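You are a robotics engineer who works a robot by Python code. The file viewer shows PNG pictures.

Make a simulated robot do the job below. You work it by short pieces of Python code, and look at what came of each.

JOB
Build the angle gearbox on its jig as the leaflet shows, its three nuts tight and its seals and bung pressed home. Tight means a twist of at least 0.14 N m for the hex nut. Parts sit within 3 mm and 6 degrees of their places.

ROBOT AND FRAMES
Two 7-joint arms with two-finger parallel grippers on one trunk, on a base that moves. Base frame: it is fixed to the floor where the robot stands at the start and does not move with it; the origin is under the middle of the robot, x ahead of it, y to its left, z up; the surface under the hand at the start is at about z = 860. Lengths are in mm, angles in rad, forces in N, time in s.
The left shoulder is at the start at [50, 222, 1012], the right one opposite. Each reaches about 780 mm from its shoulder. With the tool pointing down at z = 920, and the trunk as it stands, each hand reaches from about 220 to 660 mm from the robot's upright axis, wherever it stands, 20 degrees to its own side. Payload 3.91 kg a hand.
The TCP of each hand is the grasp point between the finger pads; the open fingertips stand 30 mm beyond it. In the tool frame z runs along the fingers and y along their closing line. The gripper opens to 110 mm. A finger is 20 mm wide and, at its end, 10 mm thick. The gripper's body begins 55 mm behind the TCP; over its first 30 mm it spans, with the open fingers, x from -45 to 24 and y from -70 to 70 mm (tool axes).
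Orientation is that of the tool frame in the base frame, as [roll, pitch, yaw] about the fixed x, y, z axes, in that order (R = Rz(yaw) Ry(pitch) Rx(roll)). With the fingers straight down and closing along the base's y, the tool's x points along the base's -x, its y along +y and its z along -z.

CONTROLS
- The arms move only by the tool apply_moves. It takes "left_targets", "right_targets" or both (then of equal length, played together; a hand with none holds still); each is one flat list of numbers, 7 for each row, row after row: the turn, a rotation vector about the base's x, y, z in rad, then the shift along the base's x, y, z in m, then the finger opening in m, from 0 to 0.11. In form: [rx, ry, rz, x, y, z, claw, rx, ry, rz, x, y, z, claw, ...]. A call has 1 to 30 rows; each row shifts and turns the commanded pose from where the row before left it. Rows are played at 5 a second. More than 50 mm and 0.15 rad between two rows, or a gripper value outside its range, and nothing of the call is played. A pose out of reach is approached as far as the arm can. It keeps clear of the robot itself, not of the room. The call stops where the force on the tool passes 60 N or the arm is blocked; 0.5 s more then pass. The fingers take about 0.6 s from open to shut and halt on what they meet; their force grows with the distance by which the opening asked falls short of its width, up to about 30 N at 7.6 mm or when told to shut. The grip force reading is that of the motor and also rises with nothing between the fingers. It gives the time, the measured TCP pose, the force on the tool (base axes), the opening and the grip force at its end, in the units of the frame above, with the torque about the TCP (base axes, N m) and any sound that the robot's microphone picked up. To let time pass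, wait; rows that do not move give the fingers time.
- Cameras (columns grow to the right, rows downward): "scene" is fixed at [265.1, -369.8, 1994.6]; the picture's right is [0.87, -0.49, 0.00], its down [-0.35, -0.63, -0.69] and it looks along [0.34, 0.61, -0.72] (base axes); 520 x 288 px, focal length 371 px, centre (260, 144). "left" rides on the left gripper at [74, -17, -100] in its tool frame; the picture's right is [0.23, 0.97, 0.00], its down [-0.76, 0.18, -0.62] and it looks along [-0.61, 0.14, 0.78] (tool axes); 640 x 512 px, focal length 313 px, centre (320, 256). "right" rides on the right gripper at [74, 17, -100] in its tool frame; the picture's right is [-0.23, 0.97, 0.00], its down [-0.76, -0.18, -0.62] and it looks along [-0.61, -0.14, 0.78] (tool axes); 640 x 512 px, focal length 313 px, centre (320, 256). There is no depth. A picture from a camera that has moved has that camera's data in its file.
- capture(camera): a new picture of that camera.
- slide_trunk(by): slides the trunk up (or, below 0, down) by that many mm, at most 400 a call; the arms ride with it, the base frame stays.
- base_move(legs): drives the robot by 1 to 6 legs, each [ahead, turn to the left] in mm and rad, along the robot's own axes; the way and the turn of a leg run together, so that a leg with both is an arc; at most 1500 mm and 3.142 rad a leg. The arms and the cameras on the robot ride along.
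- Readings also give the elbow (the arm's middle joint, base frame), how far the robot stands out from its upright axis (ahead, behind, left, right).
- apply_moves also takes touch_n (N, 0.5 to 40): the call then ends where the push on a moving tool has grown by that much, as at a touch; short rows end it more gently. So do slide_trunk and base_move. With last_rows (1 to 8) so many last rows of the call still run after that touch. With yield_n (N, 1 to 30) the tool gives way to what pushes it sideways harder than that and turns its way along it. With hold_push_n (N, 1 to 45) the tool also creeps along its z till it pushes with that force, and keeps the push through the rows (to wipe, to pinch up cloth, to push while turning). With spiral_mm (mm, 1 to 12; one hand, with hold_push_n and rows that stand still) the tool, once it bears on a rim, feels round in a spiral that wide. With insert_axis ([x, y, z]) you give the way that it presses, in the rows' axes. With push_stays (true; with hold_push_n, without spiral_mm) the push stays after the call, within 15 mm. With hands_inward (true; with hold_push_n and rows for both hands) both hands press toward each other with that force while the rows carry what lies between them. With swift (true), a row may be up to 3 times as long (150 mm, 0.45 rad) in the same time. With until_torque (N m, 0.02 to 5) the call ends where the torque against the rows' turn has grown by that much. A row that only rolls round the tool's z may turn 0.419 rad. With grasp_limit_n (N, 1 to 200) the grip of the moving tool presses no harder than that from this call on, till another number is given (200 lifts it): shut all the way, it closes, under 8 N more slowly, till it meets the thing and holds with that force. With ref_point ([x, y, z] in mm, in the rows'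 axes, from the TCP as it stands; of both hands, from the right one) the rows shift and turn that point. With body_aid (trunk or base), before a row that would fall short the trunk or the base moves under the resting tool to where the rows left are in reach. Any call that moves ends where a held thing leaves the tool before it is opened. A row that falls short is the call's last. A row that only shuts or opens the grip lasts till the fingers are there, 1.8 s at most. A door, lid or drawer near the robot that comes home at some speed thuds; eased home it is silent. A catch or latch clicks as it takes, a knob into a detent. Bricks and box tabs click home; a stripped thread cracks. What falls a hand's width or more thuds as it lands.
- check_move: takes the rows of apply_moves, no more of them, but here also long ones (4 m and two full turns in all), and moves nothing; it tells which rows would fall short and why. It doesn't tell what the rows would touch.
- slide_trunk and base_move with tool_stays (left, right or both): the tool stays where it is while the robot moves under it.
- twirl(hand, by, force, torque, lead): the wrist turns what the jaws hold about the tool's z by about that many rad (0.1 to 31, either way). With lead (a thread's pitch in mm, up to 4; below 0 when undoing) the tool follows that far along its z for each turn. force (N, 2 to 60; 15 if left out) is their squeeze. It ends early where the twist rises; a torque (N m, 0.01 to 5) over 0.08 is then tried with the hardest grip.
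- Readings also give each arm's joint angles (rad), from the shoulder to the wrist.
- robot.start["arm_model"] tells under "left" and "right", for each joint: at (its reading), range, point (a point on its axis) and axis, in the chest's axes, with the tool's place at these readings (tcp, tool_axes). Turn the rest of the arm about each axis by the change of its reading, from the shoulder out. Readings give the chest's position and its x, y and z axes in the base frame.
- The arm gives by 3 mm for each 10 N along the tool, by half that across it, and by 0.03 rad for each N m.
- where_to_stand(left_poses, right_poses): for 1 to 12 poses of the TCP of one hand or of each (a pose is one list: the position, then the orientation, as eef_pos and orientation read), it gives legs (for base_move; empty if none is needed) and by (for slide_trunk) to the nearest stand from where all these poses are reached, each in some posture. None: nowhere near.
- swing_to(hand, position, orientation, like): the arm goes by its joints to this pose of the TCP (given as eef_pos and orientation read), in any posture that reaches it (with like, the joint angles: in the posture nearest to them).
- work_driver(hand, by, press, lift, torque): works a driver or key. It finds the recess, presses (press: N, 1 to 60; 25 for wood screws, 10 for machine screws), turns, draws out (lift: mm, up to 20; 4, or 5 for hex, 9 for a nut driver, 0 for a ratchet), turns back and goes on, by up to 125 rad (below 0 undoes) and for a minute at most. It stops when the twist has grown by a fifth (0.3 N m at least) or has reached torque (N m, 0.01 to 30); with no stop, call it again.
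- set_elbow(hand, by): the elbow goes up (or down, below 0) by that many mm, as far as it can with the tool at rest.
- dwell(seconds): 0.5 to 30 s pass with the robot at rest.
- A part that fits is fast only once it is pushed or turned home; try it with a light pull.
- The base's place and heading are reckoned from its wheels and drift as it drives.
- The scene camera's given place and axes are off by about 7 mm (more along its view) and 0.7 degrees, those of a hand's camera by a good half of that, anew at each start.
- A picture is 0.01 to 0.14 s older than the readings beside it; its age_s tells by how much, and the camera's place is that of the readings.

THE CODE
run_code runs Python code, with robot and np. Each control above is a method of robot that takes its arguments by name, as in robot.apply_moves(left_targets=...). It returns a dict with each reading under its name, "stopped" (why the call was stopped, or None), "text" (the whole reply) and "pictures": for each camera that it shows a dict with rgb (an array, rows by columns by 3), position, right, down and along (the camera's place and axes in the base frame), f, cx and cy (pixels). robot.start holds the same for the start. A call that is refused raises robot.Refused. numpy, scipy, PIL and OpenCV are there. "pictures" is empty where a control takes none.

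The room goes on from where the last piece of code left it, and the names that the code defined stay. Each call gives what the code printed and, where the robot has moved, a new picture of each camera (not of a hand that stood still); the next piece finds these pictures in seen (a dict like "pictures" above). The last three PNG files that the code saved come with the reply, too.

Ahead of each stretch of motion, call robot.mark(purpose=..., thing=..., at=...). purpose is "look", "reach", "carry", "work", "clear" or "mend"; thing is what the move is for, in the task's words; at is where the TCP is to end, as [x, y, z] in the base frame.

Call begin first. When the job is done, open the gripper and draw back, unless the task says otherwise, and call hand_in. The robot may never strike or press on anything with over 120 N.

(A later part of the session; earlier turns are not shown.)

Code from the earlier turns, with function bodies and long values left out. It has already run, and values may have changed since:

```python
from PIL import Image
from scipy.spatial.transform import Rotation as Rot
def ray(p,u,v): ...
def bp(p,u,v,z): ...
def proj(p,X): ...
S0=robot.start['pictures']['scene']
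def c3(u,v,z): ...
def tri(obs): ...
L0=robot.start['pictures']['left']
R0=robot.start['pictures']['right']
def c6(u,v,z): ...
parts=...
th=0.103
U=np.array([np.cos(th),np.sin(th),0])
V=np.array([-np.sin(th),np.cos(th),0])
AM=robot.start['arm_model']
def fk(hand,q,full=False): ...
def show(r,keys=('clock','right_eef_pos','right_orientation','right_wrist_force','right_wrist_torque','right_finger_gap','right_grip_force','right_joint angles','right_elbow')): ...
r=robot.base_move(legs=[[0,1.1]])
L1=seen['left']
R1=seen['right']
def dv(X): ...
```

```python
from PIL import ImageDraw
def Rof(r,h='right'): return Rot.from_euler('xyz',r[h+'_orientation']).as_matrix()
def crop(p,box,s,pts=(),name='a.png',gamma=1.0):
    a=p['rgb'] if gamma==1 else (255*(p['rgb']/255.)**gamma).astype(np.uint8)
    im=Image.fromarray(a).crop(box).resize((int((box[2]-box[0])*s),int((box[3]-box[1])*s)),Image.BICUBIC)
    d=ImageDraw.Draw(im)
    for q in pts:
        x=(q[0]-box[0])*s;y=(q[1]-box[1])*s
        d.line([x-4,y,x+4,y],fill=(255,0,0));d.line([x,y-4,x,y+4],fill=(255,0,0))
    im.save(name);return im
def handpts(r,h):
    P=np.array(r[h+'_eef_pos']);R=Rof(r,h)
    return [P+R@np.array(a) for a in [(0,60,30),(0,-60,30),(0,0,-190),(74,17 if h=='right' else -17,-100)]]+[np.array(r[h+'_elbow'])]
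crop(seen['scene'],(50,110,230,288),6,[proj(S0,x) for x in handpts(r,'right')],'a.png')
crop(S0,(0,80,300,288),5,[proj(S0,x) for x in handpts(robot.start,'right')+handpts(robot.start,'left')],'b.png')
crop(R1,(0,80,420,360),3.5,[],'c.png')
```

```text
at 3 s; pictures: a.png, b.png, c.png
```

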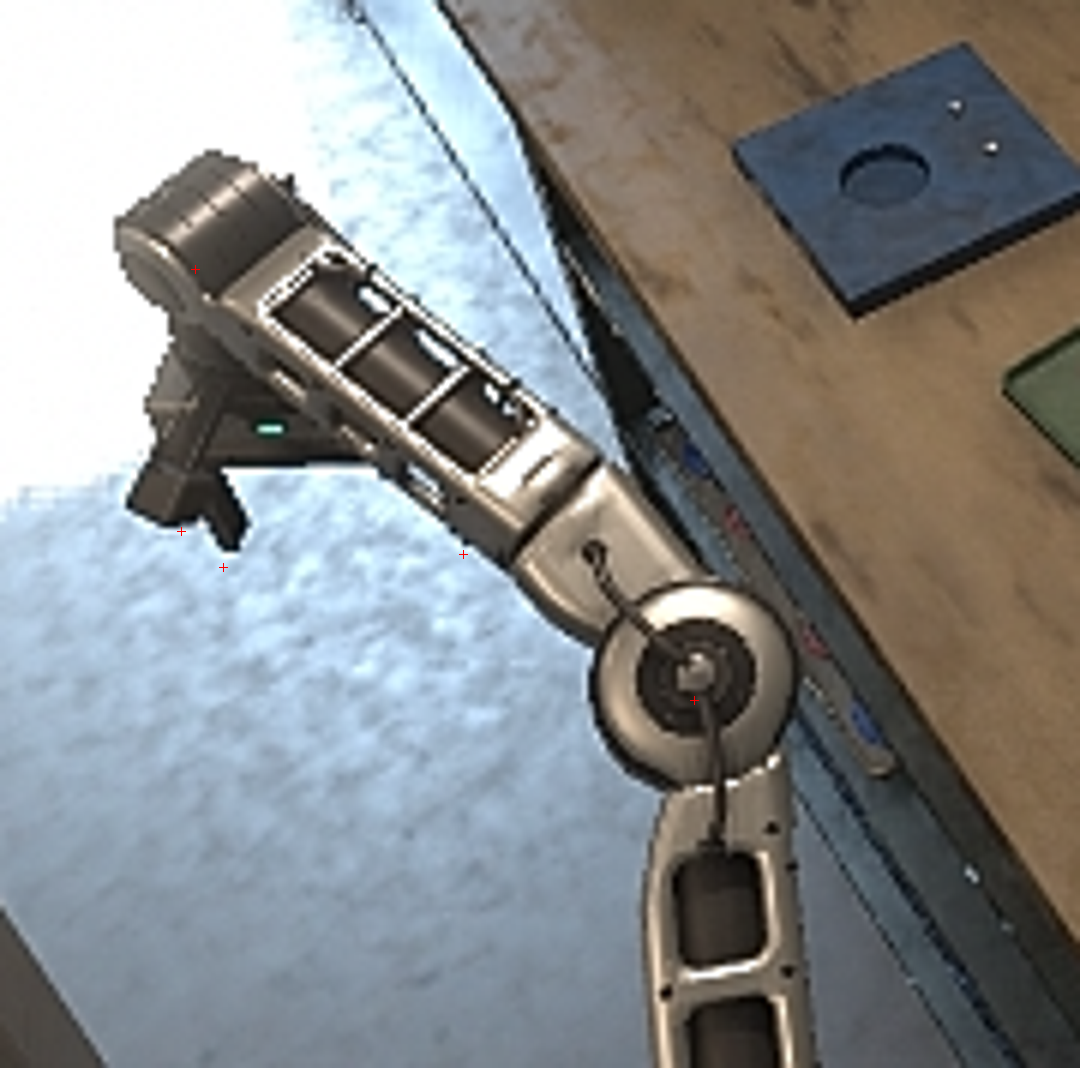

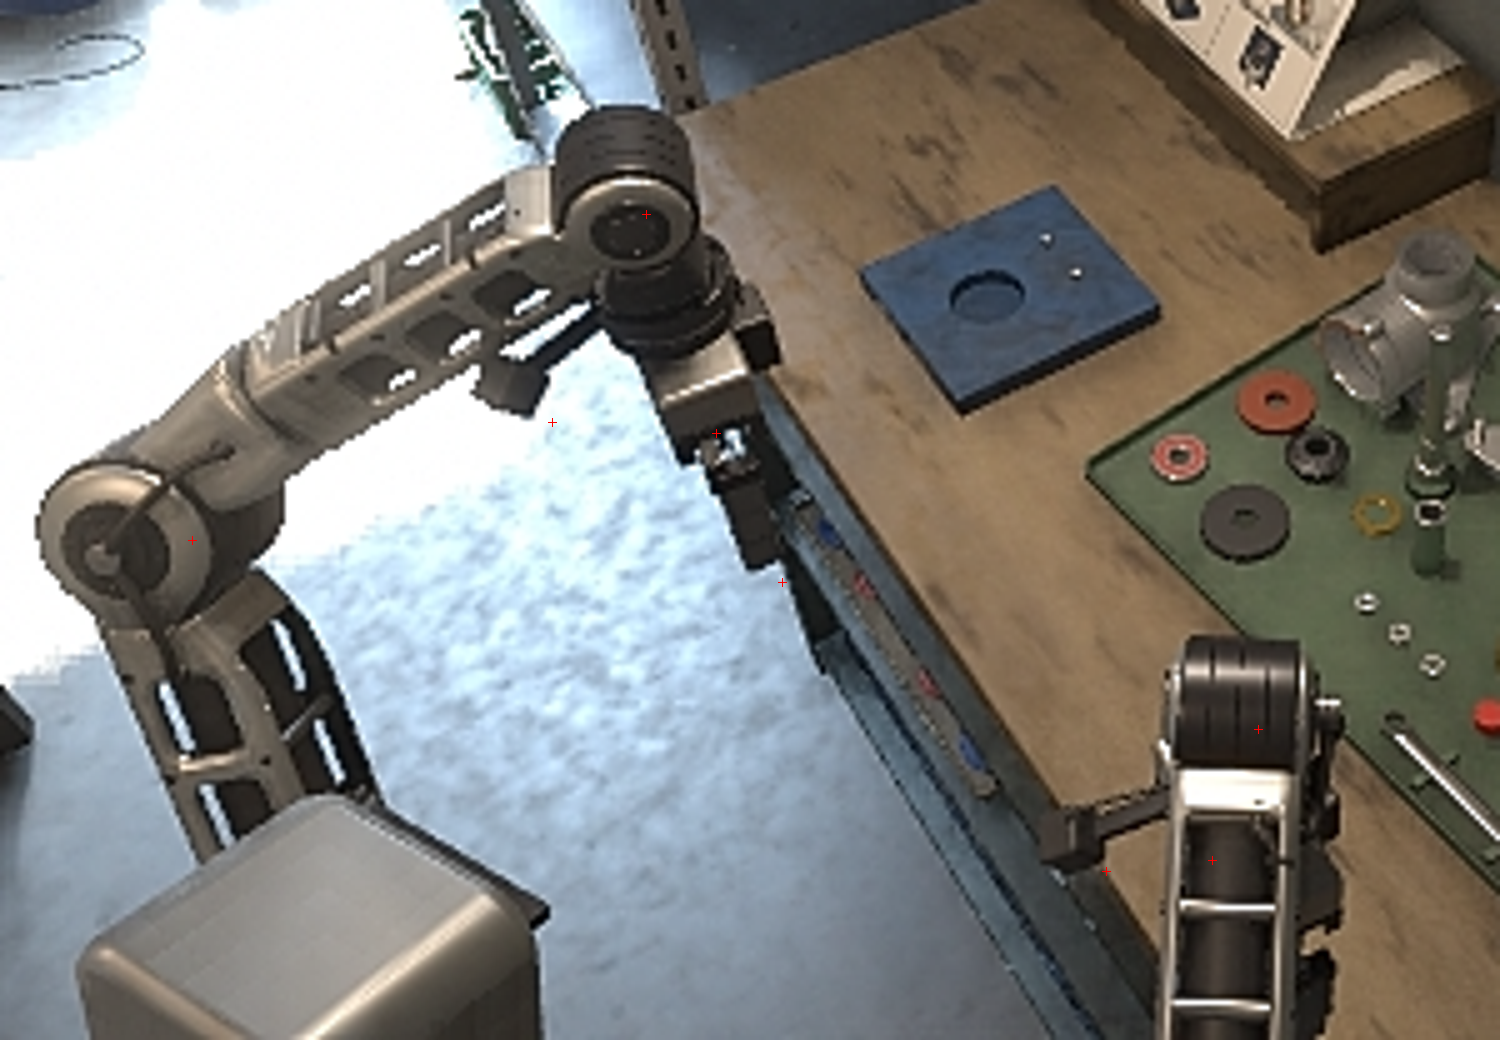

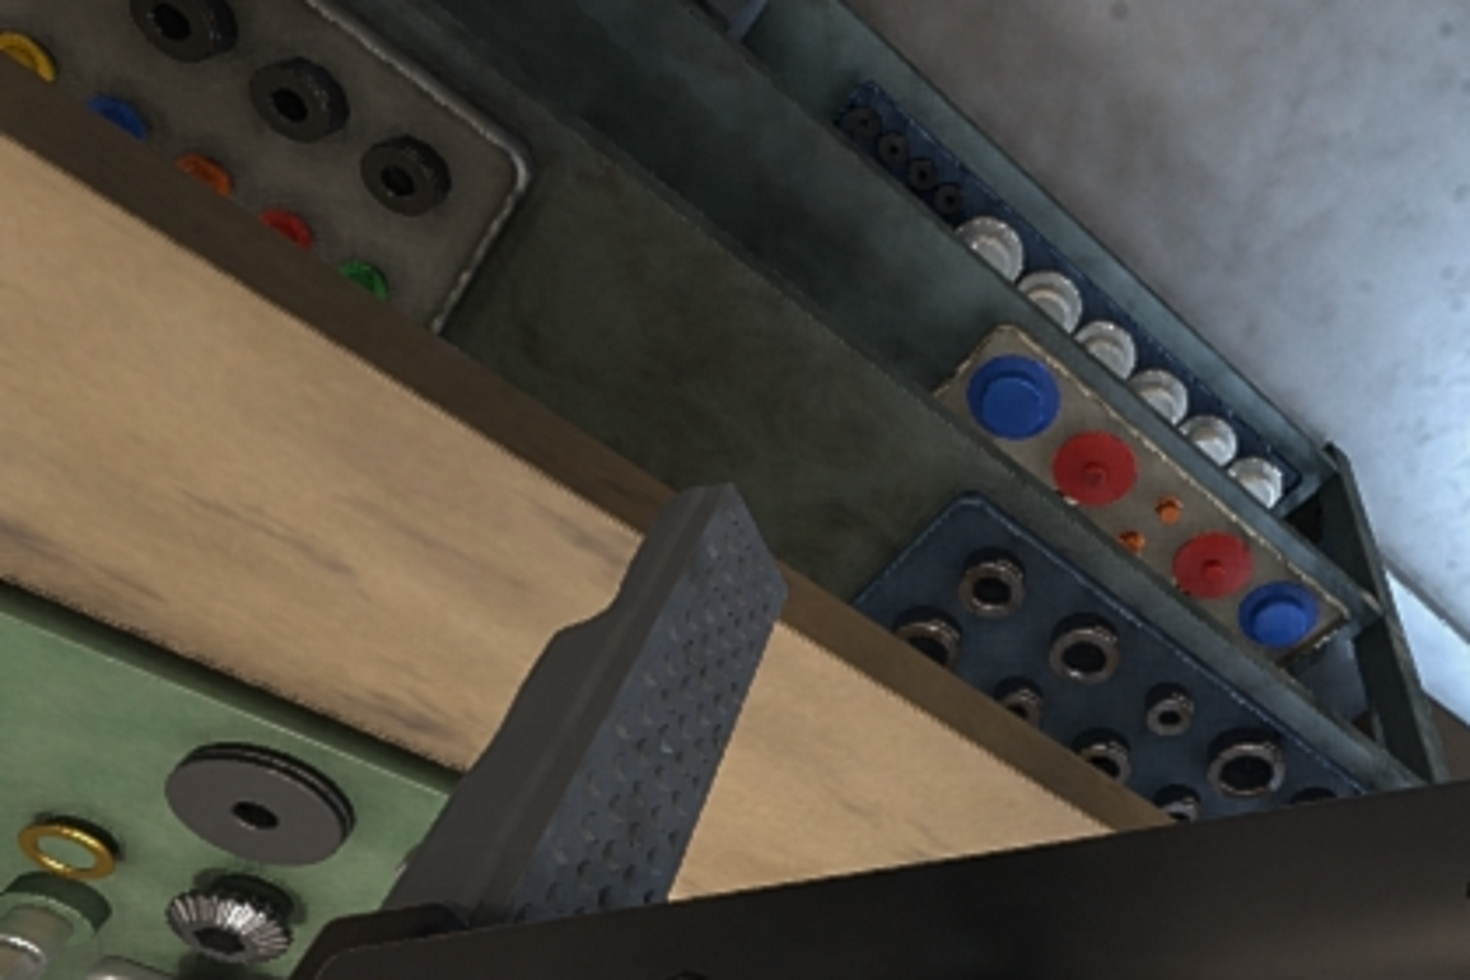

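```python
r=robot.base_move(legs=[[500,0.6],[100,0]])
print(r['text'])
```

```text
clock: 7.2
left_eef_pos: [-334.3, 833.3, 1212.8]
left_orientation: [-3.141, 0.0, -1.39]
left_wrist_force: [0.4, -0.5, -1.4]
left_wrist_torque: [0.0, 0.01, 0.0]
left_finger_gap: 110.1
left_grip_force: 0.1
left_joint angles: [0.035, 2.559, 0.389, 1.339, 2.562, -2.009, 0.202]
left_elbow: [-326.2, 580.5, 1266.5]
right_eef_pos: [-51.8, 1042.0, 1085.0]
right_orientation: [3.141, 0.0, -1.39]
right_wrist_force: [0.9, -0.3, 1.1]
right_wrist_torque: [-0.02, 0.0, 0.0]
right_finger_gap: 109.9
right_grip_force: 0.0
right_joint angles: [2.033, -0.058, -1.344, 0.855, 1.817, -2.011, 1.021]
right_elbow: [182.8, 928.4, 1146.8]
trunk travel left (down, up): [-254.0, 229.0]
robot x, y, heading: [57.7, 587.8, 1.751]
stands out: [512.0, 293.0, 448.0, 293.0]
chest position: [55.8, 588.3, 1012.3]
chest axes: [[-0.1798, 0.9837, -0.0003], [-0.9837, -0.1798, 0.0], [-0.0001, 0.0003, 1.0]]
at 7 s; pictures: scene, right, left
```

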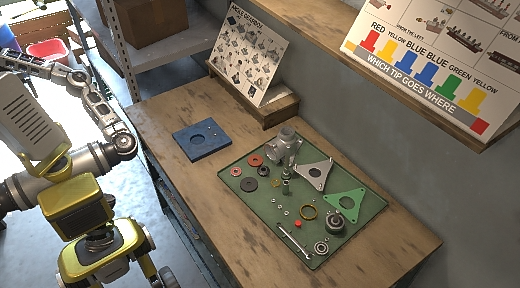

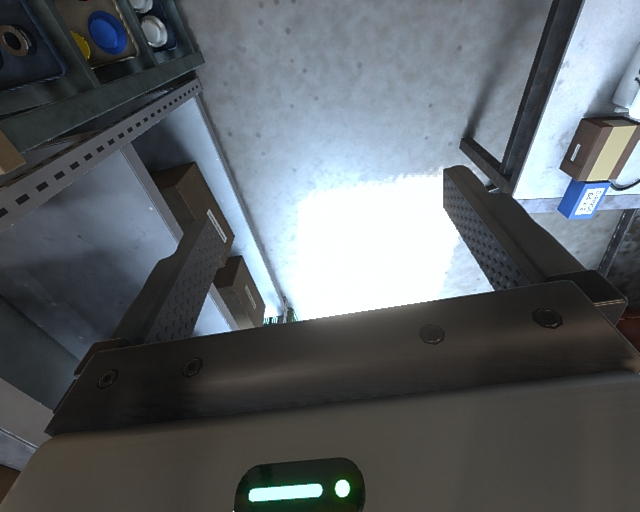

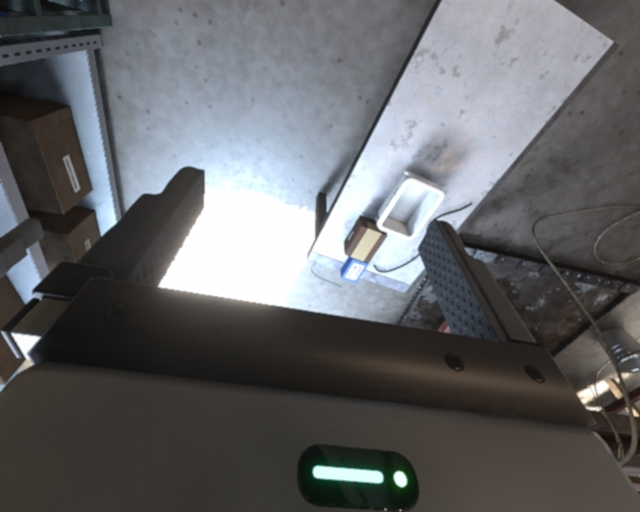

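```python
L2=seen['left'];R2=seen['right']
print(dv(bp(R2,204,63,0)),dv(bp(L2,111,25,0)),dv(bp(R2,176,0,0)))
print('rack edge',[dv(bp(R2,u,v,0)) for u,v in [(202,92),(240,200),(285,303)]],[dv(bp(L2,u,v,0)) for u,v in [(101,48),(121,210)]])
crop(seen['scene'],(0,30,230,288),5,[proj(S0,x)-[4,3] for x in handpts(r,'right')+[np.array([57,588,1012]),np.array([57,588,300]),np.array([57,588,0])]],'a.png',0.7)
```

```text
[ 439. 1049.    0.] [ 435. 1050.    0.] [460. 886.   0.]
rack edge [array([ 478., 1129.,    0.]), array([ 476., 1547.,    0.]), array([ 427., 2194.,    0.])] [array([ 474., 1130.,    0.]), array([ 456., 1806.,    0.])]
at 7 s; pictures: a.png
```

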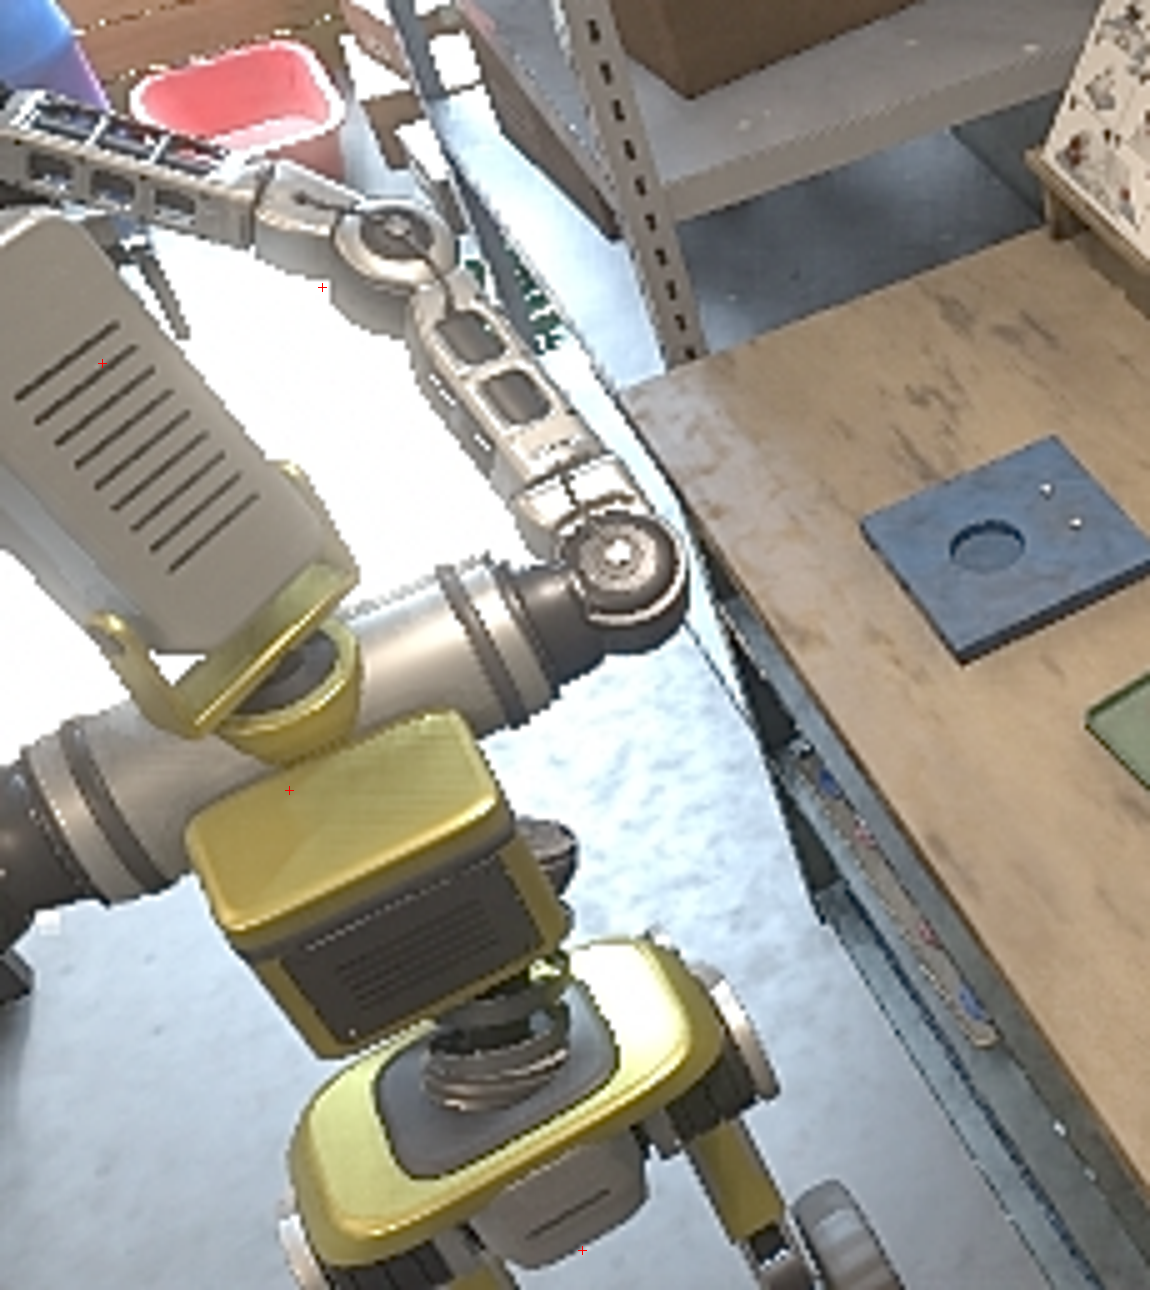

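```python
from scipy.optimize import least_squares
from scipy.spatial.transform import Slerp
def Rz(a): return Rot.from_rotvec([0,0,a]).as_matrix()
def unit(v): v=np.array(v,float); return v/np.linalg.norm(v)
SC=dict(S0);SC['cx']=256.;SC['cy']=141.   # crude correction from the arm's place
cs=np.array([(232,1.5),(289.3,42),(258.5,107.7),(208.3,61.3)])
def leaf(x):
    BR=np.array([x[0],x[1],945.]);v=np.array([-np.sin(x[2]),np.cos(x[2]),0]);u=np.array([np.cos(x[2]),np.sin(x[2]),0])
    up=u*np.sin(x[3])+np.array([0,0,1])*np.cos(x[3])
    return np.array([BR+v*x[4]+up*x[5],BR+up*x[5],BR,BR+v*x[4]])
s=least_squares(lambda x:(proj(SC,leaf(x))-cs).ravel(),[868,707,.1,.3,440,300]);print(s.x,s.fun)
LW=leaf(s.x);print(LW)
def w2o(X): return (np.array(X)-[92,586,0])@Rz(0.056).T+[57,588,0]
LO=w2o(LW);print(LO, w2o([403,1054,0]),bp(R2,204,63,0))
last=r
def path_rows(P0,R0,c0,wps,vmax=42,wmax=0.135,blend=40,ease=True):
    # wps: list of (pos,R or None,claw or None); smooth polyline with rounded corners
    Ps=[np.array(P0,float)];Rs=[R0];cs_=[c0]
    for w in wps:
        Ps.append(np.array(w[0],float));Rs.append(Rs[-1] if w[1] is None else w[1]);cs_.append(cs_[-1] if len(w)<3 or w[2] is None else w[2])
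    d=[max(np.linalg.norm(Ps[i+1]-Ps[i])/vmax,Rot.from_matrix(Rs[i+1]@Rs[i].T).magnitude()/wmax,1e-3) for i in range(len(wps))]
    T=np.r_[0,np.cumsum(d)];Ps=np.array(Ps);sl=Slerp(T,Rot.from_matrix(Rs))
    n=int(np.ceil(T[-1]+(1.2 if ease and T[-1]>1.5 else 0)))
    w=np.ones(n)
    if ease and n>=3: w[0]=0.5;w[-1]=0.3
    ts=np.minimum(np.cumsum(w)/w.sum()*T[-1],T[-1])
    def pos(t): return np.array([np.interp(t,T,Ps[:,k]) for k in range(3)])
    out=[];Pp=Ps[0];Rp=R0
    for t in ts:
        h=min(blend/vmax,t,T[-1]-t)
        P=np.mean([pos(t+a*h) for a in np.linspace(-1,1,9)],0);R=sl(t).as_matrix()
        out.append(list(Rot.from_matrix(R@Rp.T).as_rotvec())+list((P-Pp)/1000)+[float(np.interp(t,T,cs_))/1000]);Pp=P;Rp=R
    return out
claw={'right':110.,'left':110.}
def cur(h='right'): return np.array(last[h+'_eef_pos']),Rof(last,h)
def flat(rows): return [float(x) for a in rows for x in a]
def plan(wps,h='right',**k):
    P,R=cur(h);return path_rows(P,R,claw[h],wps,**k)
def chk(rows,h='right'):
    for i in range(0,len(rows),30):
        pre=[]
        if i:
            # merge pairs so that the whole way fits in one check
            break
    rr=rows
    while len(rr)>30:
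        m=[]
        for i in range(0,len(rr),2):
            if i+1<len(rr):
                m.append(list((Rot.from_rotvec(rr[i+1][:3])*Rot.from_rotvec(rr[i][:3])).as_rotvec())+list(np.add(rr[i][3:6],rr[i+1][3:6]))+[rr[i+1][6]])
            else: m.append(rr[i])
        rr=m
    c=robot.check_move(**{h+'_targets':flat(rr)});print(len(rows),'rows:',c['text']);return c
def run(rows,h='right',**k):
    global last
    for i in range(0,len(rows),30):
        last=robot.apply_moves(**{h+'_targets':flat(rows[i:i+30])},**k);claw[h]=rows[min(i+29,len(rows)-1)][6]*1000
        if last['stopped']: break
    return last
def toolR(yaw,tilt=0,roll=0):
    # yaw: heading that the camera looks along; tilt: fingers lean that way
    return Rz(yaw)@Rot.from_rotvec([0,-tilt,0]).as_matrix()@np.diag([-1.,1,-1])@Rz(roll)
CAM={'right':np.array([74.3,18.4,-101.2]),'left':np.array([72.6,-16.7,-99.6])}
lc=LO.mean(0);lv=unit(LO[3]-LO[2]);lup=unit(LO[1]-LO[2]);ln=np.cross(lup,lv);print(lc,ln)
def leafpose(target,dist,yaw_off=0.0):
    yaw=np.arctan2(-ln[1],-ln[0])+0.08+yaw_off;el=np.arcsin(ln[2])
    R=toolR(yaw,np.pi/2-el-0.33)
    dirv=R@unit([-0.34,-0.075,1.0])
    return target-dirv*dist-R@CAM['right'],R
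Pl,Rl=leafpose(lc,310);print(Pl,Rl)
```

```text
[866.713 682.89    0.099   0.514 426.659 306.291] [-0.301  0.001  0.292  0.034 -0.3   -0.079  0.302  0.047]
[[ 974.102 1122.388 1211.762]
 [1016.475  697.838 1211.762]
 [ 866.713  682.89   945.   ]
 [ 824.34  1107.44   945.   ]]
[[ 907.697 1172.919 1211.762]
 [ 973.766  751.406 1211.762]
 [ 825.075  728.1    945.   ]
 [ 759.006 1149.613  945.   ]] [ 341.318 1072.673    0.   ] [ 328.348 1089.002    0.   ]
[ 866.386  950.509 1078.381] [-0.86  -0.135  0.491]
[ 723.399  919.861 1204.719] [[-0.726 -0.233  0.646]
 [-0.174  0.972  0.155]
 [-0.665  0.    -0.747]]
at 7 s; pictures: none, as the robot has not moved
```

```python
last=robot.slide_trunk(by=120)
P,R=cur()
rows=plan([([350,985,1230],toolR(0.95,0.4),110),(Pl,Rl,110)],blend=120)
c=chk(rows);print(c.keys())
```

```text
20 rows: right hand would fall short: row 11, 12, 13, 14, 15, 16, 17, 18, 19, 20 (row 11: joint 1, 6 at its end (1 is at the shoulder); short by 8.0 mm and 0.017 rad; another posture of the arm reaches the last pose; with body_aid the robot looks for a place from which the rows are in reach)
dict_keys(['stopped', 'text', 'right hand would fall short', 'pictures'])
at 9 s; pictures: scene, right, left
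```

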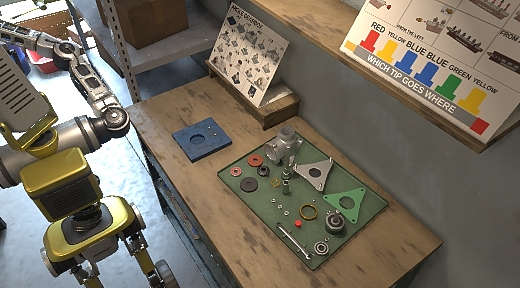

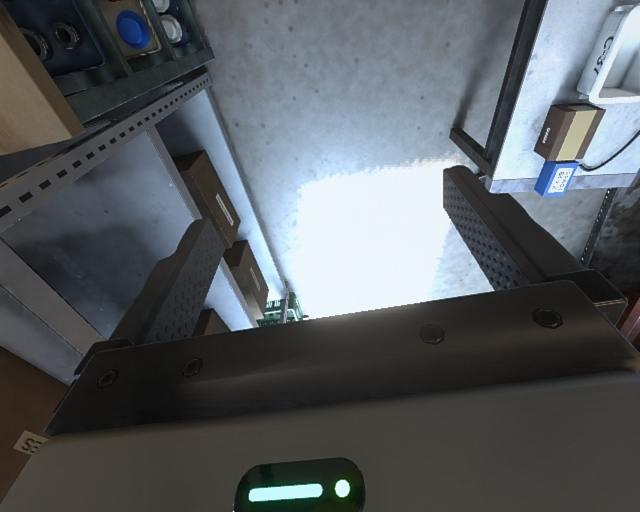

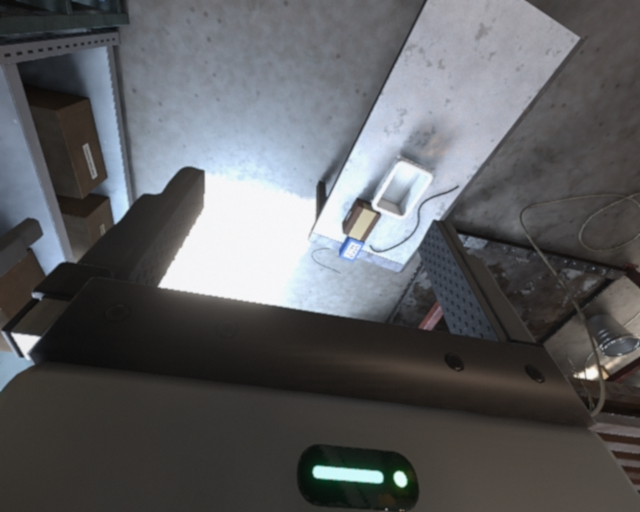

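```python
LIM=np.array(AM['right']['range'])
def Ra(a,t): return Rot.from_rotvec(np.array(a,float)*t).as_matrix()
def fkr(q):
    R=Ra([0,-1,0],q[0])@Ra([-1,0,0],q[1])@Ra([0,0,-1],q[2])
    S=np.array([50,-222.2,0]);E=S+R@[20,0,-297.6];R=R@Ra([0,-1,0],q[3]);W=E+R@[-20,0,-288.05]
    R=R@Ra([0,0,-1],q[4])@Ra([0,-1,0],q[5])@Ra([0,0,-1],q[6]);return W+R@[0,0,-190],R@np.diag([-1.,1,-1]),E,W
def ik_all(P,T,psis=np.radians(np.arange(-180,180,10))):
    # chest frame; psi=0 elbow down, +90 elbow out to the right
    S=np.array([50,-222.2,0]);W=P-190*T[:,2];d=W-S;D=np.linalg.norm(d);a=np.hypot(20,297.6);b=np.hypot(20,288.05)
    if D>a+b: return []
    q4=np.arccos(np.clip((D*D-a*a-b*b)/(2*a*b),-1,1))+np.arctan2(20,297.6)+np.arctan2(20,288.05)
    if q4>2.513: return []
    e0=np.array([20,0,-297.6]);w0=e0+Ra([0,-1,0],q4)@[-20,0,-288.05]
    n0=unit(w0);p0=unit(e0-n0*(e0@n0));F0=np.c_[n0,p0,np.cross(n0,p0)]
    n=d/D;dn=unit(np.array([0,0,-1.])+n*n[2]);rt=np.cross(dn,n);out=[]
    for ps in psis:
        p=dn*np.cos(ps)+rt*np.sin(ps);R3=np.c_[n,p,np.cross(n,p)]@F0.T
        e=Rot.from_matrix(R3).as_euler('YXZ');c1=[-e,np.array([-e[0]+np.pi,np.pi+e[1],-e[2]+np.pi])]
        Rw=(R3@Ra([0,-1,0],q4)).T@T@np.diag([-1.,1,-1]);e=Rot.from_matrix(Rw).as_euler('ZYZ');c2=[-e,np.array([-e[0]+np.pi,e[1],-e[2]+np.pi])]
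        for i,x in enumerate(c1):
            for j,y in enumerate(c2):
                q=(np.r_[x,q4,y]+np.pi)%(2*np.pi)-np.pi;m=np.min(np.minimum(q-LIM[:,0],LIM[:,1]-q))
                if m>0: out.append((round(np.degrees(ps)),i,j,q,m,S+R3@e0))
    return out
def chest(r=None):
    r=r or last;return np.array(r['chest position']),np.array(r['chest axes']).T
def ikw(P,T,ch=None,**k):
    c,A=ch or chest();return ik_all(A.T@(np.array(P)-c),A.T@T,**k)
print(fkr(last['right_joint angles'])[0],chest()[1].T@(cur()[0]-chest()[0]))
def summ(sol):
    d={}
    for s in sol: d.setdefault((s[1],s[2]),[]).append(s[0])
    return {k:v for k,v in d.items()}
print(summ(ikw(*cur())))
for s in ikw(Pl,Rl):
    if s[2]==0 and s[0]%20==0: print(s[:3],s[3],round(s[4],2),s[5].round())
for h in (0.8,1.0,1.2):
    ch=(np.array([170,330,1130.]),Rz(h));print('h',h)
    for n,P in dict(jig=(640,667,900),jigtop=(640,667,1050),red=(683,417,895),brg=(736,-21,895),housing=(890,385,990),cover=(880,234,895)).items():
        yaw=np.arctan2(P[1]-200,P[0]-370)
        print(' ',n,{k:(v) for k,v in summ(ikw(P,toolR(yaw),ch)).items() if k[1]==0})
```

```text
[465.016  24.113  74.716] [464.178  25.149  75.1  ]
{(0, 0): [100, 110, 120, 130, 140, 150, 160], (0, 1): [100, 110, 120, 130, 140, 150, 160, 170]}
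(-140, 0, 0) [ 2.544  0.203  1.569  1.52  -2.396 -0.729 -0.212] 0.42 [ 212. -302.  238.]
(-120, 0, 0) [ 2.303  0.228  1.363  1.52  -2.012 -0.926 -0.408] 0.63 [ 259. -309.  194.]
(-100, 0, 0) [ 2.07   0.299  1.167  1.52  -1.72  -1.159 -0.49 ] 0.7 [ 291. -328.  140.]
(-80, 0, 0) [ 1.849  0.412  0.987  1.52  -1.468 -1.402 -0.496] 0.6 [ 303. -357.   84.]
(-60, 0, 0) [ 1.638  0.558  0.827  1.52  -1.22  -1.64  -0.441] 0.37 [ 293. -392.   30.]
(-40, 0, 0) [ 1.435  0.73   0.692  1.52  -0.948 -1.855 -0.325] 0.15 [ 263. -430.  -14.]
(60, 1, 0) [ 1.339  1.823 -0.639  1.52   0.871 -1.905  0.868] 0.1 [  -7. -513.   30.]
(80, 1, 0) [ 0.959  2.023 -0.537  1.52   1.152 -1.699  1.001] 0.31 [ -39. -494.   84.]
(100, 1, 0) [ 0.719  2.224 -0.589  1.52   1.404 -1.465  1.071] 0.34 [ -51. -465.  140.]
(120, 1, 0) [ 0.511  2.414 -0.694  1.52   1.652 -1.222  1.081] 0.15 [ -41. -430.  194.]
h 0.8
  jig {(0, 0): [-20, -10, 0, 10, 20, 30, 40, 50, 60, 70, 80, 90, 100, 110, 120, 130, 140]}
  jigtop {(0, 0): [60, 70, 80, 90, 100, 110, 120, 130, 140, 150]}
  red {(0, 0): [-140, 60, 70, 80, 90, 100, 110, 120], (1, 0): [120, 130, 140]}
  brg {(0, 0): [-160, -150, -140, -130, -120, -110, -100, -90, -80, -70, -60, -50, 50, 60, 70], (1, 0): [-160, -150, -140, -130, 50, 60, 70, 80, 90, 100, 110, 120, 130, 140, 150, 160]}
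  housing {(0, 0): [-150, -140, -130, -120, -110, -100, -90, -80, -70, -60, -50, -40, -30, 30, 40, 50, 60, 70, 80, 90, 100, 110, 120, 130], (1, 0): [130, 140, 150]}
  cover {(0, 0): [-160, -150, -140, -130, -120, -110, -100, -90, -80, -70, -60, -50, -40, -30, 30, 40, 50, 60, 70, 80, 90, 100, 110, 120], (1, 0): [120, 130, 140, 150, 160]}
h 1.0
  jig {(0, 0): [40, 50, 60, 70, 80, 90, 100, 110, 120, 130, 140]}
  jigtop {(0, 0): [-140, 70, 80, 90, 100, 110, 120, 130, 140]}
  red {(0, 0): [-150, -140, -130, -120, 60, 70, 80, 90, 100], (1, 0): [100, 110, 120, 130, 140, 150, 160]}
  brg {(0, 0): [-160, -150, -140, -130, -120, -110, -100, -90, -80, -70, -60, -50, 50, 60], (1, 0): [-160, -150, -140, -130, -120, 50, 60, 70, 80, 90, 100, 110, 120, 130, 140, 150, 160]}
  housing {(0, 0): [-160, -150, -140, -130, -120, -110, -100, -90, -80, -70, -60, -50, 50, 60, 70, 80, 90, 100, 110], (1, 0): [100, 110, 120, 130, 140, 150, 160]}
  cover {(0, 0): [-160, -150, -140, -130, -120, -110, -100, -90, -80, -70, -60, -50, -40, 40, 50, 60, 70, 80, 90], (1, 0): [-160, -150, -140, 90, 100, 110, 120, 130, 140, 150, 160]}
h 1.2
  jig {(0, 0): [-140, -130, -50, 50, 60, 70, 80, 90, 100, 110, 120, 130], (1, 0): [120, 130, 140]}
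  jigtop {(0, 0): [-150, -140, -130, 70, 80, 90, 100, 110, 120], (1, 0): [100, 110, 120, 130, 140]}
  red {(0, 0): [-170, -160, -150, -140, -130, -120, -110, -100, -90, -80, -70, -60, 60, 70, 80, 160, 170], (1, 0): [60, 70, 80, 90, 100, 110, 120, 130, 140, 150, 160, 170]}
  brg {(1, 0): [-160, -150, -140, -130, -120, -110, 130, 140, 150, 160], (0, 0): [-140, -130, -120, -110, -100, -90, -80, -70, -60, -50, 50, 60]}
  housing {(0, 0): [-160, -150, -140, -130, -120, -110, -100, -90, -80, -70, -60, 60, 70, 160], (1, 0): [-160, 80, 90, 100, 110, 120, 130, 140, 150, 160]}
  cover {(0, 0): [-160, -150, -140, -130, -120, -110, -100, -90, -80, -70, -60, -50, -40, 40, 50, 60, 70, 80], (1, 0): [-160, -150, -140, -130, 40, 50, 60, 70, 80, 90, 100, 110, 120, 130, 140, 150, 160]}
at 9 s; pictures: none, as the robot has not moved
```

```python
def leafpose(target,dist,el=0.2,yaw_off=0.0):
    yaw=np.arctan2(-ln[1],-ln[0])+0.08+yaw_off
    R=toolR(yaw,np.pi/2-el-0.33)
    dirv=R@unit([-0.34,-0.075,1.0])
    return target-dirv*dist-R@CAM['right'],R
for el in (0.1,0.25):
  for yo in (0,0.25):
    Pl,Rl=leafpose(lc,300,el,yo);print(el,yo,Pl,summ(ikw(Pl,Rl)))
    rows=plan([([330,1000,1170],toolR(1.0,0.8),110),(Pl,Rl,110)],blend=120)
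    c=chk(rows)
```

```text
0.1 0 [ 695.821  912.515 1134.278] {(0, 0): [-170, -150, -140, -130, -120, -110, -100, -90, -80, -70, -60, -50, -40, -30, -20, -10, 0, 10, 20, 30, 40, 50, 60], (0, 1): [-170, -160, -140, -130, -120, -110, -100, -90, -80, -70, -60, -50, -40, -30, -20, 60], (1, 0): [40, 50, 60, 70, 80, 90, 100, 110, 120, 130, 140], (1, 1): [60, 70, 80, 90, 100, 110, 120, 130, 140]}
20 rows: right hand would fall short: row 12, 13, 14, 15, 16, 17, 18, 19, 20 (row 12: joint 1, 6 at its end (1 is at the shoulder); short by 11.0 mm and 0.017 rad; another posture of the arm reaches the last pose; with body_aid the robot looks for a place from which the rows are in reach)
0.1 0.25 [ 710.523  871.498 1134.278] {(0, 0): [-170, -160, -150, -140, -130, -120, -110, -100, -90, -80, -70, -60, -50, -40, -30, -20, -10, 0, 10, 20, 30, 40, 50, 60], (0, 1): [-170, -160, -150, -140, -130, -120, -110, -100, -90, -80, -70, -60, -50, -40, 20, 30, 40, 50, 60], (1, 0): [20, 30, 40, 50, 60, 70, 80, 90, 100, 110], (1, 1): [20, 30, 40, 50, 60, 70, 80, 90, 100, 110]}
20 rows: right hand would fall short: row 12, 13, 14, 15, 16, 17, 18, 19, 20 (row 12: joint 1, 6 at its end (1 is at the shoulder); short by 29.0 mm and 0.035 rad; another posture of the arm reaches the last pose; with body_aid the robot looks for a place from which the rows are in reach)
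0.25 0 [ 705.851  914.922 1159.761] {(0, 0): [-170, -160, -150, -140, -130, -120, -110, -100, -90, -80, -70, -60, -50, -40, -30, -20, -10, 0, 10, 20, 30, 40, 50, 60], (0, 1): [-170, -160, -150, -140, -130, -120, -110, -100, -90, -80, -70, -60, -50, -40, -30, -20, 40, 50, 60], (1, 0): [40, 50, 60, 70, 80, 90, 100, 110, 120, 130], (1, 1): [40, 50, 60, 70, 80, 90, 100, 110, 120, 130]}
20 rows: right hand would fall short: row 12, 13, 14, 15, 16, 17, 18, 19, 20 (row 12: joint 1, 6 at its end (1 is at the shoulder); short by 14.0 mm and 0.035 rad; another posture of the arm reaches the last pose; with body_aid the robot looks for a place from which the rows are in reach)
0.25 0.25 [ 719.647  876.311 1159.761] {(0, 0): [-170, -160, -150, -140, -130, -120, -110, -100, -90, -80, -70, -60, -50, -40, -30, -20, -10, 0, 10, 20, 30, 40, 50], (0, 1): [-170, -160, -150, -140, -130, -120, -110, -100, -90, -80, -70, -60, -50, -40, -30, 20, 30, 40, 50], (1, 0): [20, 30, 40, 50, 60, 70, 80, 90, 100, 110], (1, 1): [20, 30, 40, 50, 60, 70, 80, 90, 100, 110]}
21 rows: right hand would fall short: row 12, 13, 14, 15, 16, 17, 18, 19, 20, 21 (row 12: joint 1, 6 at its end (1 is at the shoulder); short by 7.0 mm and 0.017 rad; another posture of the arm reaches the last pose; with body_aid the robot looks for a place from which the rows are in reach)
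at 9 s; pictures: scene
```

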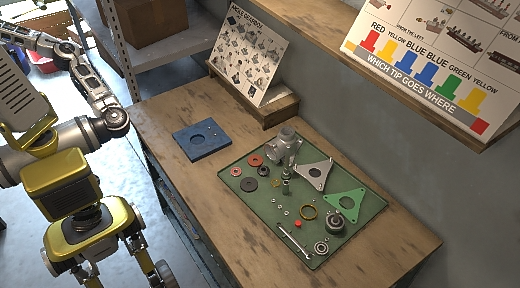

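```python
Pl,Rl=leafpose(lc,300,0.25,0.05)
sol=[s for s in ikw(Pl,Rl) if s[1:3]==(0,0) and s[0] in (-20,0,20)]
def simswing(q1,n=11):
    q0=np.array(last['right_joint angles']);c,A=chest()
    for t in np.linspace(0,1,n):
        P,T,E,W=fkr(q0+(q1-q0)*t);print('  ',(c+A@P).round(),'wrist',(c+A@W).round(),'elbow',(c+A@E).round(),'z',(A@T[:,2]).round(2))
for s in sol: print(s[0],s[3]);simswing(s[3],8)
print(bp(seen['right'],80,135,860),tri([(seen['right'],80,135),(R2,25,165)]),tri([(seen['right'],205,70),(R2,198,82)]))
```

```text
-20 [ 0.858  0.726  0.894  1.921 -0.534 -1.833 -0.219]
   [ -51. 1043. 1203.] wrist [ -51. 1043. 1393.] elbow [ 182.  930. 1265.] z [-0.  0. -1.]
   [ -30. 1082. 1209.] wrist [   4. 1059. 1395.] elbow [ 214.  956. 1226.] z [-0.18  0.12 -0.98]
   [  22. 1136. 1226.] wrist [  87. 1078. 1395.] elbow [ 249.  972. 1181.] z [-0.34  0.31 -0.89]
   [ 122. 1192. 1241.] wrist [ 193. 1090. 1384.] elbow [ 287.  976. 1136.] z [-0.38  0.54 -0.75]
   [ 270. 1222. 1239.] wrist [ 309. 1079. 1357.] elbow [ 327.  968. 1091.] z [-0.21  0.75 -0.62]
   [ 447. 1192. 1217.] wrist [ 419. 1036. 1322.] elbow [ 366.  949. 1052.] z [ 0.15  0.82 -0.55]
   [ 609. 1082. 1186.] wrist [ 506.  960. 1288.] elbow [ 405.  919. 1020.] z [ 0.54  0.64 -0.54]
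   [ 708.  907. 1160.] wrist [ 555.  862. 1264.] elbow [441. 882. 999.] z [ 0.8   0.24 -0.55]
0 [ 0.535  0.901  0.923  1.921 -0.25  -1.945  0.063]
   [ -51. 1043. 1203.] wrist [ -51. 1043. 1393.] elbow [ 182.  930. 1265.] z [-0.  0. -1.]
   [ -21. 1085. 1190.] wrist [  13. 1077. 1377.] elbow [ 221.  961. 1212.] z [-0.18  0.04 -0.98]
   [  42. 1140. 1181.] wrist [ 106. 1109. 1357.] elbow [ 263.  976. 1154.] z [-0.34  0.16 -0.93]
   [ 147. 1193. 1164.] wrist [ 221. 1124. 1326.] elbow [ 310.  972. 1097.] z [-0.39  0.36 -0.85]
   [ 296. 1214. 1139.] wrist [ 342. 1106. 1289.] elbow [ 358.  950. 1046.] z [-0.24  0.57 -0.79]
   [ 466. 1175. 1118.] wrist [ 449. 1049. 1260.] elbow [ 405.  914. 1009.] z [ 0.09  0.66 -0.74]
   [ 617. 1066. 1122.] wrist [ 524.  962. 1251.] elbow [449. 868. 988.] z [ 0.49  0.55 -0.68]
   [ 708.  907. 1160.] wrist [ 555.  862. 1264.] elbow [487. 819. 987.] z [ 0.8   0.24 -0.55]
20 [ 0.11   1.057  1.071  1.921  0.064 -1.972  0.375]
   [ -51. 1043. 1203.] wrist [ -51. 1043. 1393.] elbow [ 182.  930. 1265.] z [-0.  0. -1.]
   [ -15. 1085. 1169.] wrist [  24. 1096. 1355.] elbow [ 226.  967. 1195.] z [-0.21 -0.06 -0.98]
   [  56. 1139. 1132.] wrist [ 130. 1140. 1307.] elbow [ 277.  977. 1120.] z [-0.39 -0.   -0.92]
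   [ 172. 1184. 1085.] wrist [ 259. 1152. 1251.] elbow [ 332.  959. 1050.] z [-0.46  0.17 -0.87]
   [ 327. 1189. 1038.] wrist [ 389. 1119. 1203.] elbow [388. 917. 997.] z [-0.33  0.37 -0.87]
   [ 496. 1135. 1021.] wrist [ 494. 1043. 1187.] elbow [442. 860. 970.] z [ 0.01  0.49 -0.87]
   [ 636. 1031. 1061.] wrist [ 553.  948. 1211.] elbow [488. 800. 972.] z [ 0.44  0.43 -0.79]
   [ 708.  907. 1160.] wrist [ 555.  862. 1264.] elbow [525. 750. 999.] z [ 0.8   0.24 -0.55]
[ 282.838 1088.696  860.   ] (array([ 327.59 , 1105.056,  801.258]), [array([0.1, 0.2]), array([-0.1, -0.2])]) (array([ 276.193, 1097.59 ,  262.932]), [array([2.4, 2.1]), array([-2.8, -2.3])])
at 9 s; pictures: none, as the robot has not moved
```

```python
q0=np.array(last['right_joint angles']);c,A=chest();best=[]
for x in (250,330,420,500):
  for y in (900,950,1000):
    for z in (1060,1120):
      for yaw in (0.3,0.6,0.9):
        for tilt in (0.3,0.6,0.9):
          for s in ikw((x,y,z),toolR(yaw,tilt),psis=np.radians([0,20,40])):
            if s[1:3]!=(0,0) or s[4]<0.05: continue
            cl=1e9;zl=1e9
            for t in np.linspace(0,1,9):
                P,T,E,W=fkr(q0+(s[3]-q0)*t);P=c+A@P;W=c+A@W;E=c+A@E;T=A@T
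                for X in (P+30*T[:,2],W,(P+W)/2):
                    dx=max(0,345-X[0]);dy=max(0,1160-X[1]);cl=min(cl,np.hypot(dx,dy))
                zl=min(zl,E[2]-55,P[2]-60)
            best.append((cl,zl,x,y,z,yaw,tilt,s[0],s[3]))
best=[b for b in best if b[1]>900]
best.sort(key=lambda b:-b[0]);print(len(best))
for b in best[:12]: print(np.round(b[:8],1),b[8])
```

```text
0
at 9 s; pictures: none, as the robot has not moved
```

```python
best=[]
for x in (250,330,420,500,580):
  for y in (900,950,1000):
    for z in (1060,1120,1180):
      for yaw in (0.3,0.6,0.9,1.2):
        for tilt in (0.6,0.9,1.2):
          for s in ikw((x,y,z),toolR(yaw,tilt),psis=np.radians([0,20,40,60])):
            if s[1:3]!=(0,0) or s[4]<0.05: continue
            cl=1e9;zl=1e9
            for t in np.linspace(0,1,7):
                P,T,E,W=fkr(q0+(s[3]-q0)*t);P=c+A@P;W=c+A@W;E=c+A@E;T=A@T
                for X in (P+30*T[:,2],W,(P+W)/2):
                    dx=max(0,345-X[0]);dy=max(0,1160-X[1]);cl=min(cl,np.hypot(dx,dy))
                zl=min(zl,E[2]-55,P[2]-60)
            best.append((cl,zl,x,y,z,yaw,tilt,s[0],s[3]))
best.sort(key=lambda b:-b[0]);print(len(best))
for b in best[:14]: print(np.round(b[:8],1),b[8])
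```

```text
206
[ 207.1  848.   250.   950.  1120.     0.6    1.2    0. ] [ 0.563 -0.334 -0.479  2.424 -1.7   -1.952  0.076]
[ 161.2  906.4  250.  1000.  1180.     0.6    1.2    0. ] [ 0.857 -0.351 -0.289  2.208 -1.593 -1.942  0.027]
[ 161.2  854.2  250.  1000.  1120.     0.6    1.2    0. ] [ 0.627 -0.277 -0.361  2.281 -1.531 -1.941  0.196]
[ 161.2  814.4  250.  1000.  1060.     0.6    1.2    0. ] [ 0.41  -0.191 -0.411  2.306 -1.455 -1.925  0.412]
[ 144.2  848.   330.  1000.  1120.     0.6    1.2    0. ] [ 0.639 -0.104 -0.139  2.423 -1.299 -1.923  0.075]
[ 144.2  805.2  330.  1000.  1060.     0.6    1.2    0. ] [ 0.379 -0.065 -0.161  2.451 -1.226 -1.852  0.309]
[ 143.8  848.9  330.   950.  1120.     0.3    1.2    0. ] [ 0.633 -0.16  -0.214  2.398 -1.681 -1.954  0.099]
[ 142.8  905.1  330.   950.  1180.     0.3    1.2    0. ] [ 0.886 -0.208 -0.167  2.319 -1.748 -1.929 -0.085]
[ 134.9  818.3  330.  1000.  1060.     0.3    1.2    0. ] [ 0.469 -0.087 -0.17   2.25  -1.48  -1.938  0.445]
[ 130.   857.3  330.  1000.  1120.     0.3    1.2    0. ] [ 0.684 -0.122 -0.148  2.226 -1.555 -1.948  0.24 ]
[ 125.5  907.9  330.  1000.  1180.     0.3    1.2    0. ] [ 0.906 -0.151 -0.118  2.155 -1.615 -1.946  0.077]
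[  86.3  801.2  580.   900.  1060.     1.2    1.2   20. ] [-0.332  0.432  1.529  2.375  1.027 -1.465 -0.104]
[  83.4  800.9  580.   900.  1060.     1.2    1.2   40. ] [-0.684  0.444  1.537  2.375  1.107 -1.177  0.059]
[  81.8  809.9  580.   900.  1060.     1.2    1.2    0. ] [ 0.018  0.418  1.527  2.375  0.901 -1.735 -0.291]
at 9 s; pictures: none, as the robot has not moved
```

```python
best=[]
for x in (420,500,580,660,720):
  for y in (780,840,900):
    for z in (1100,1160,1220):
      for yaw in (0.0,0.3,0.6,0.9):
        for tilt in (0.6,1.0):
          for s in ikw((x,y,z),toolR(yaw,tilt),psis=np.radians([40,60,80,100])):
            if s[2]!=0 or s[4]<0.05: continue
            cl=1e9;zl=1e9;Ps=[]
            for t in np.linspace(0,1,7):
                P,T,E,W=fkr(q0+(s[3]-q0)*t);P=c+A@P;W=c+A@W;E=c+A@E;T=A@T;Ps.append(P)
                for X in (P+30*T[:,2],W,(P+W)/2):
                    dx=max(0,345-X[0]);dy=max(0,1160-X[1]);cl=min(cl,np.hypot(dx,dy))
                zl=min(zl,E[2]-55,P[2]-60)
            best.append((cl,zl,x,y,z,yaw,tilt,s[0],s[3]))
best.sort(key=lambda b:-b[0]);print(len(best))
for b in best[:10]: print(np.round(b[:8],1),b[8])
for wp in ([((200,1000,1200),toolR(1.0,0.9),110)],[((300,980,1200),toolR(0.8,1.0),110)],[((330,1000,1220),toolR(0.8,1.0),110)]):
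    print(summ(ikw(*wp[0][:2])));chk(plan(wp))
```

```text
512
[ 109.9 1072.3  420.   900.  1160.     0.9    0.6   80. ] [ 1.051  1.972 -0.232  2.403  1.749 -1.872  1.365]
[  97.3 1060.3  500.   840.  1220.     0.9    1.    40. ] [ 1.769  2.141 -0.555  2.44   1.505 -1.914  0.898]
[  96.5 1087.7  500.   780.  1160.     0.3    0.6   80. ] [ 1.315  2.475 -0.513  2.436  1.791 -1.926  1.46 ]
[  94.1 1086.   420.   840.  1220.     0.9    0.6   80. ] [ 1.066  2.313 -0.073  2.306  2.057 -1.812  1.174]
[  92.4 1080.6  500.   840.  1160.     0.9    0.6   60. ] [ 1.604  2.226 -0.677  2.347  1.711 -1.892  0.93 ]
[  90.5 1057.1  420.   900.  1160.     0.6    0.6  100. ] [ 0.714  2.137 -0.047  2.376  1.798 -1.811  1.673]
[  90.  1073.2  420.   900.  1160.     0.9    0.6  100. ] [ 0.908  2.284 -0.247  2.403  1.853 -1.551  1.289]
[  89.5 1089.1  500.   840.  1220.     0.9    0.6   60. ] [ 1.339  2.198 -0.36   2.169  1.813 -1.944  0.911]
[  88.2 1061.6  420.   900.  1220.     0.9    0.6   80. ] [ 0.783  2.023  0.131  2.218  1.848 -1.936  1.298]
[  86.3 1013.   500.   840.  1100.     0.     0.6  100. ] [ 0.996  2.244 -0.623  2.429  1.618 -1.889  2.018]
{(0, 0): [120, 130, 140], (0, 1): [120, 130, 140], (1, 0): [120, 130], (1, 1): [120, 130]}
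10 rows: every row is in reach
{(0, 0): [120], (0, 1): [120], (1, 0): [120, 130, 140], (1, 1): [120, 130, 140]}
12 rows: every row is in reach
{(0, 0): [-20, 110], (0, 1): [-20, 110], (1, 0): [110, 120, 130, 140], (1, 1): [110, 120, 130, 140]}
12 rows: every row is in reach
at 9 s; pictures: scene
```

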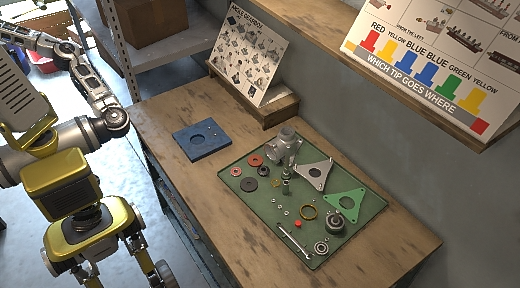

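```python
for el,yo in ((0.25,0.1),(0.45,0.1)):
  Pl,Rl=leafpose(lc,300,el,yo)
  for wp in ([((250,1010,1040),toolR(1.2,0.2),110),((520,980,1030),toolR(0.6,0.5),110)],
           [((250,1010,1040),toolR(1.0,0.0),110),((540,1000,1020),toolR(0.3,0.2),110)],
           [((250,1010,1100),toolR(1.0,0.6),110),((540,1000,1080),toolR(0.3,0.9),110)]):
    chk(plan(wp+[(Pl,Rl,110)],blend=100))
```

```text
22 rows: every row is in reach
23 rows: every row is in reach
21 rows: right hand would fall short: row 14, 15, 16, 17, 18, 19, 20, 21 (row 14: joint 3, 6 at its end (1 is at the shoulder); short by 39.0 mm and 0.105 rad; another posture of the arm reaches the last pose; with body_aid the robot looks for a place from which the rows are in reach)
23 rows: every row is in reach
23 rows: every row is in reach
22 rows: right hand would fall short: row 14, 15, 16, 17, 18, 19, 20, 21, 22 (row 14: joint 3, 6 at its end (1 is at the shoulder); short by 30.0 mm and 0.087 rad; another posture of the arm reaches the last pose; with body_aid the robot looks for a place from which the rows are in reach)
at 9 s; pictures: scene
```

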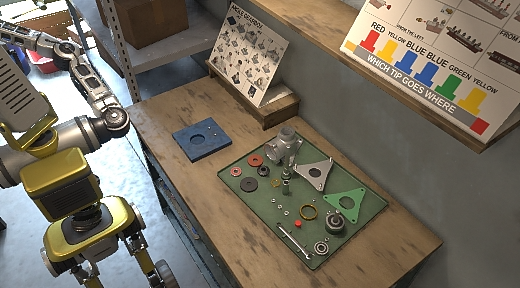

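```python
Pl,Rl=leafpose(lc,280,0.42,0.1)
rows=plan([((250,1000,1040),toolR(1.2,0.2),110),((520,970,1030),toolR(0.6,0.5),110),(Pl,Rl,110)],blend=100)
c=chk(rows)
if 'every row' in c['text']:
    robot.mark(purpose='look',thing='leaflet',at=[float(x) for x in Pl]);run(rows);show(last);print(Pl)
    Image.fromarray(last['pictures']['right']['rgb']).rotate(180).resize((1600,1280),Image.LANCZOS).save('a.png')
```

```text
23 rows: every row is in reach
stopped: None
  clock 14.2
  right_eef_pos [743.2, 909.0, 1178.6]
  right_orientation [3.135, 0.816, -2.809]
  right_wrist_force [0.0, 0.2, 0.1]
  right_wrist_torque [-0.01, 0.0, -0.03]
  right_finger_gap 109.9
  right_grip_force 0.1
  right_joint angles [1.873, 1.888, -1.107, 1.618, 0.766, -1.791, 0.73]
  right_elbow [559.4, 655.8, 1113.3]
[ 743.094  909.039 1178.226]
Traceback (most recent call last):
  File "code19", line 7, in <module>
    Image.fromarray(last['pictures']['right']['rgb']).rotate(180).resize((1600,1280),Image.LANCZOS).save('a.png')
                    ~~~~~~~~~~~~~~~~^^^^^^^^^
KeyError: 'right'
at 14 s; pictures: scene, right
```

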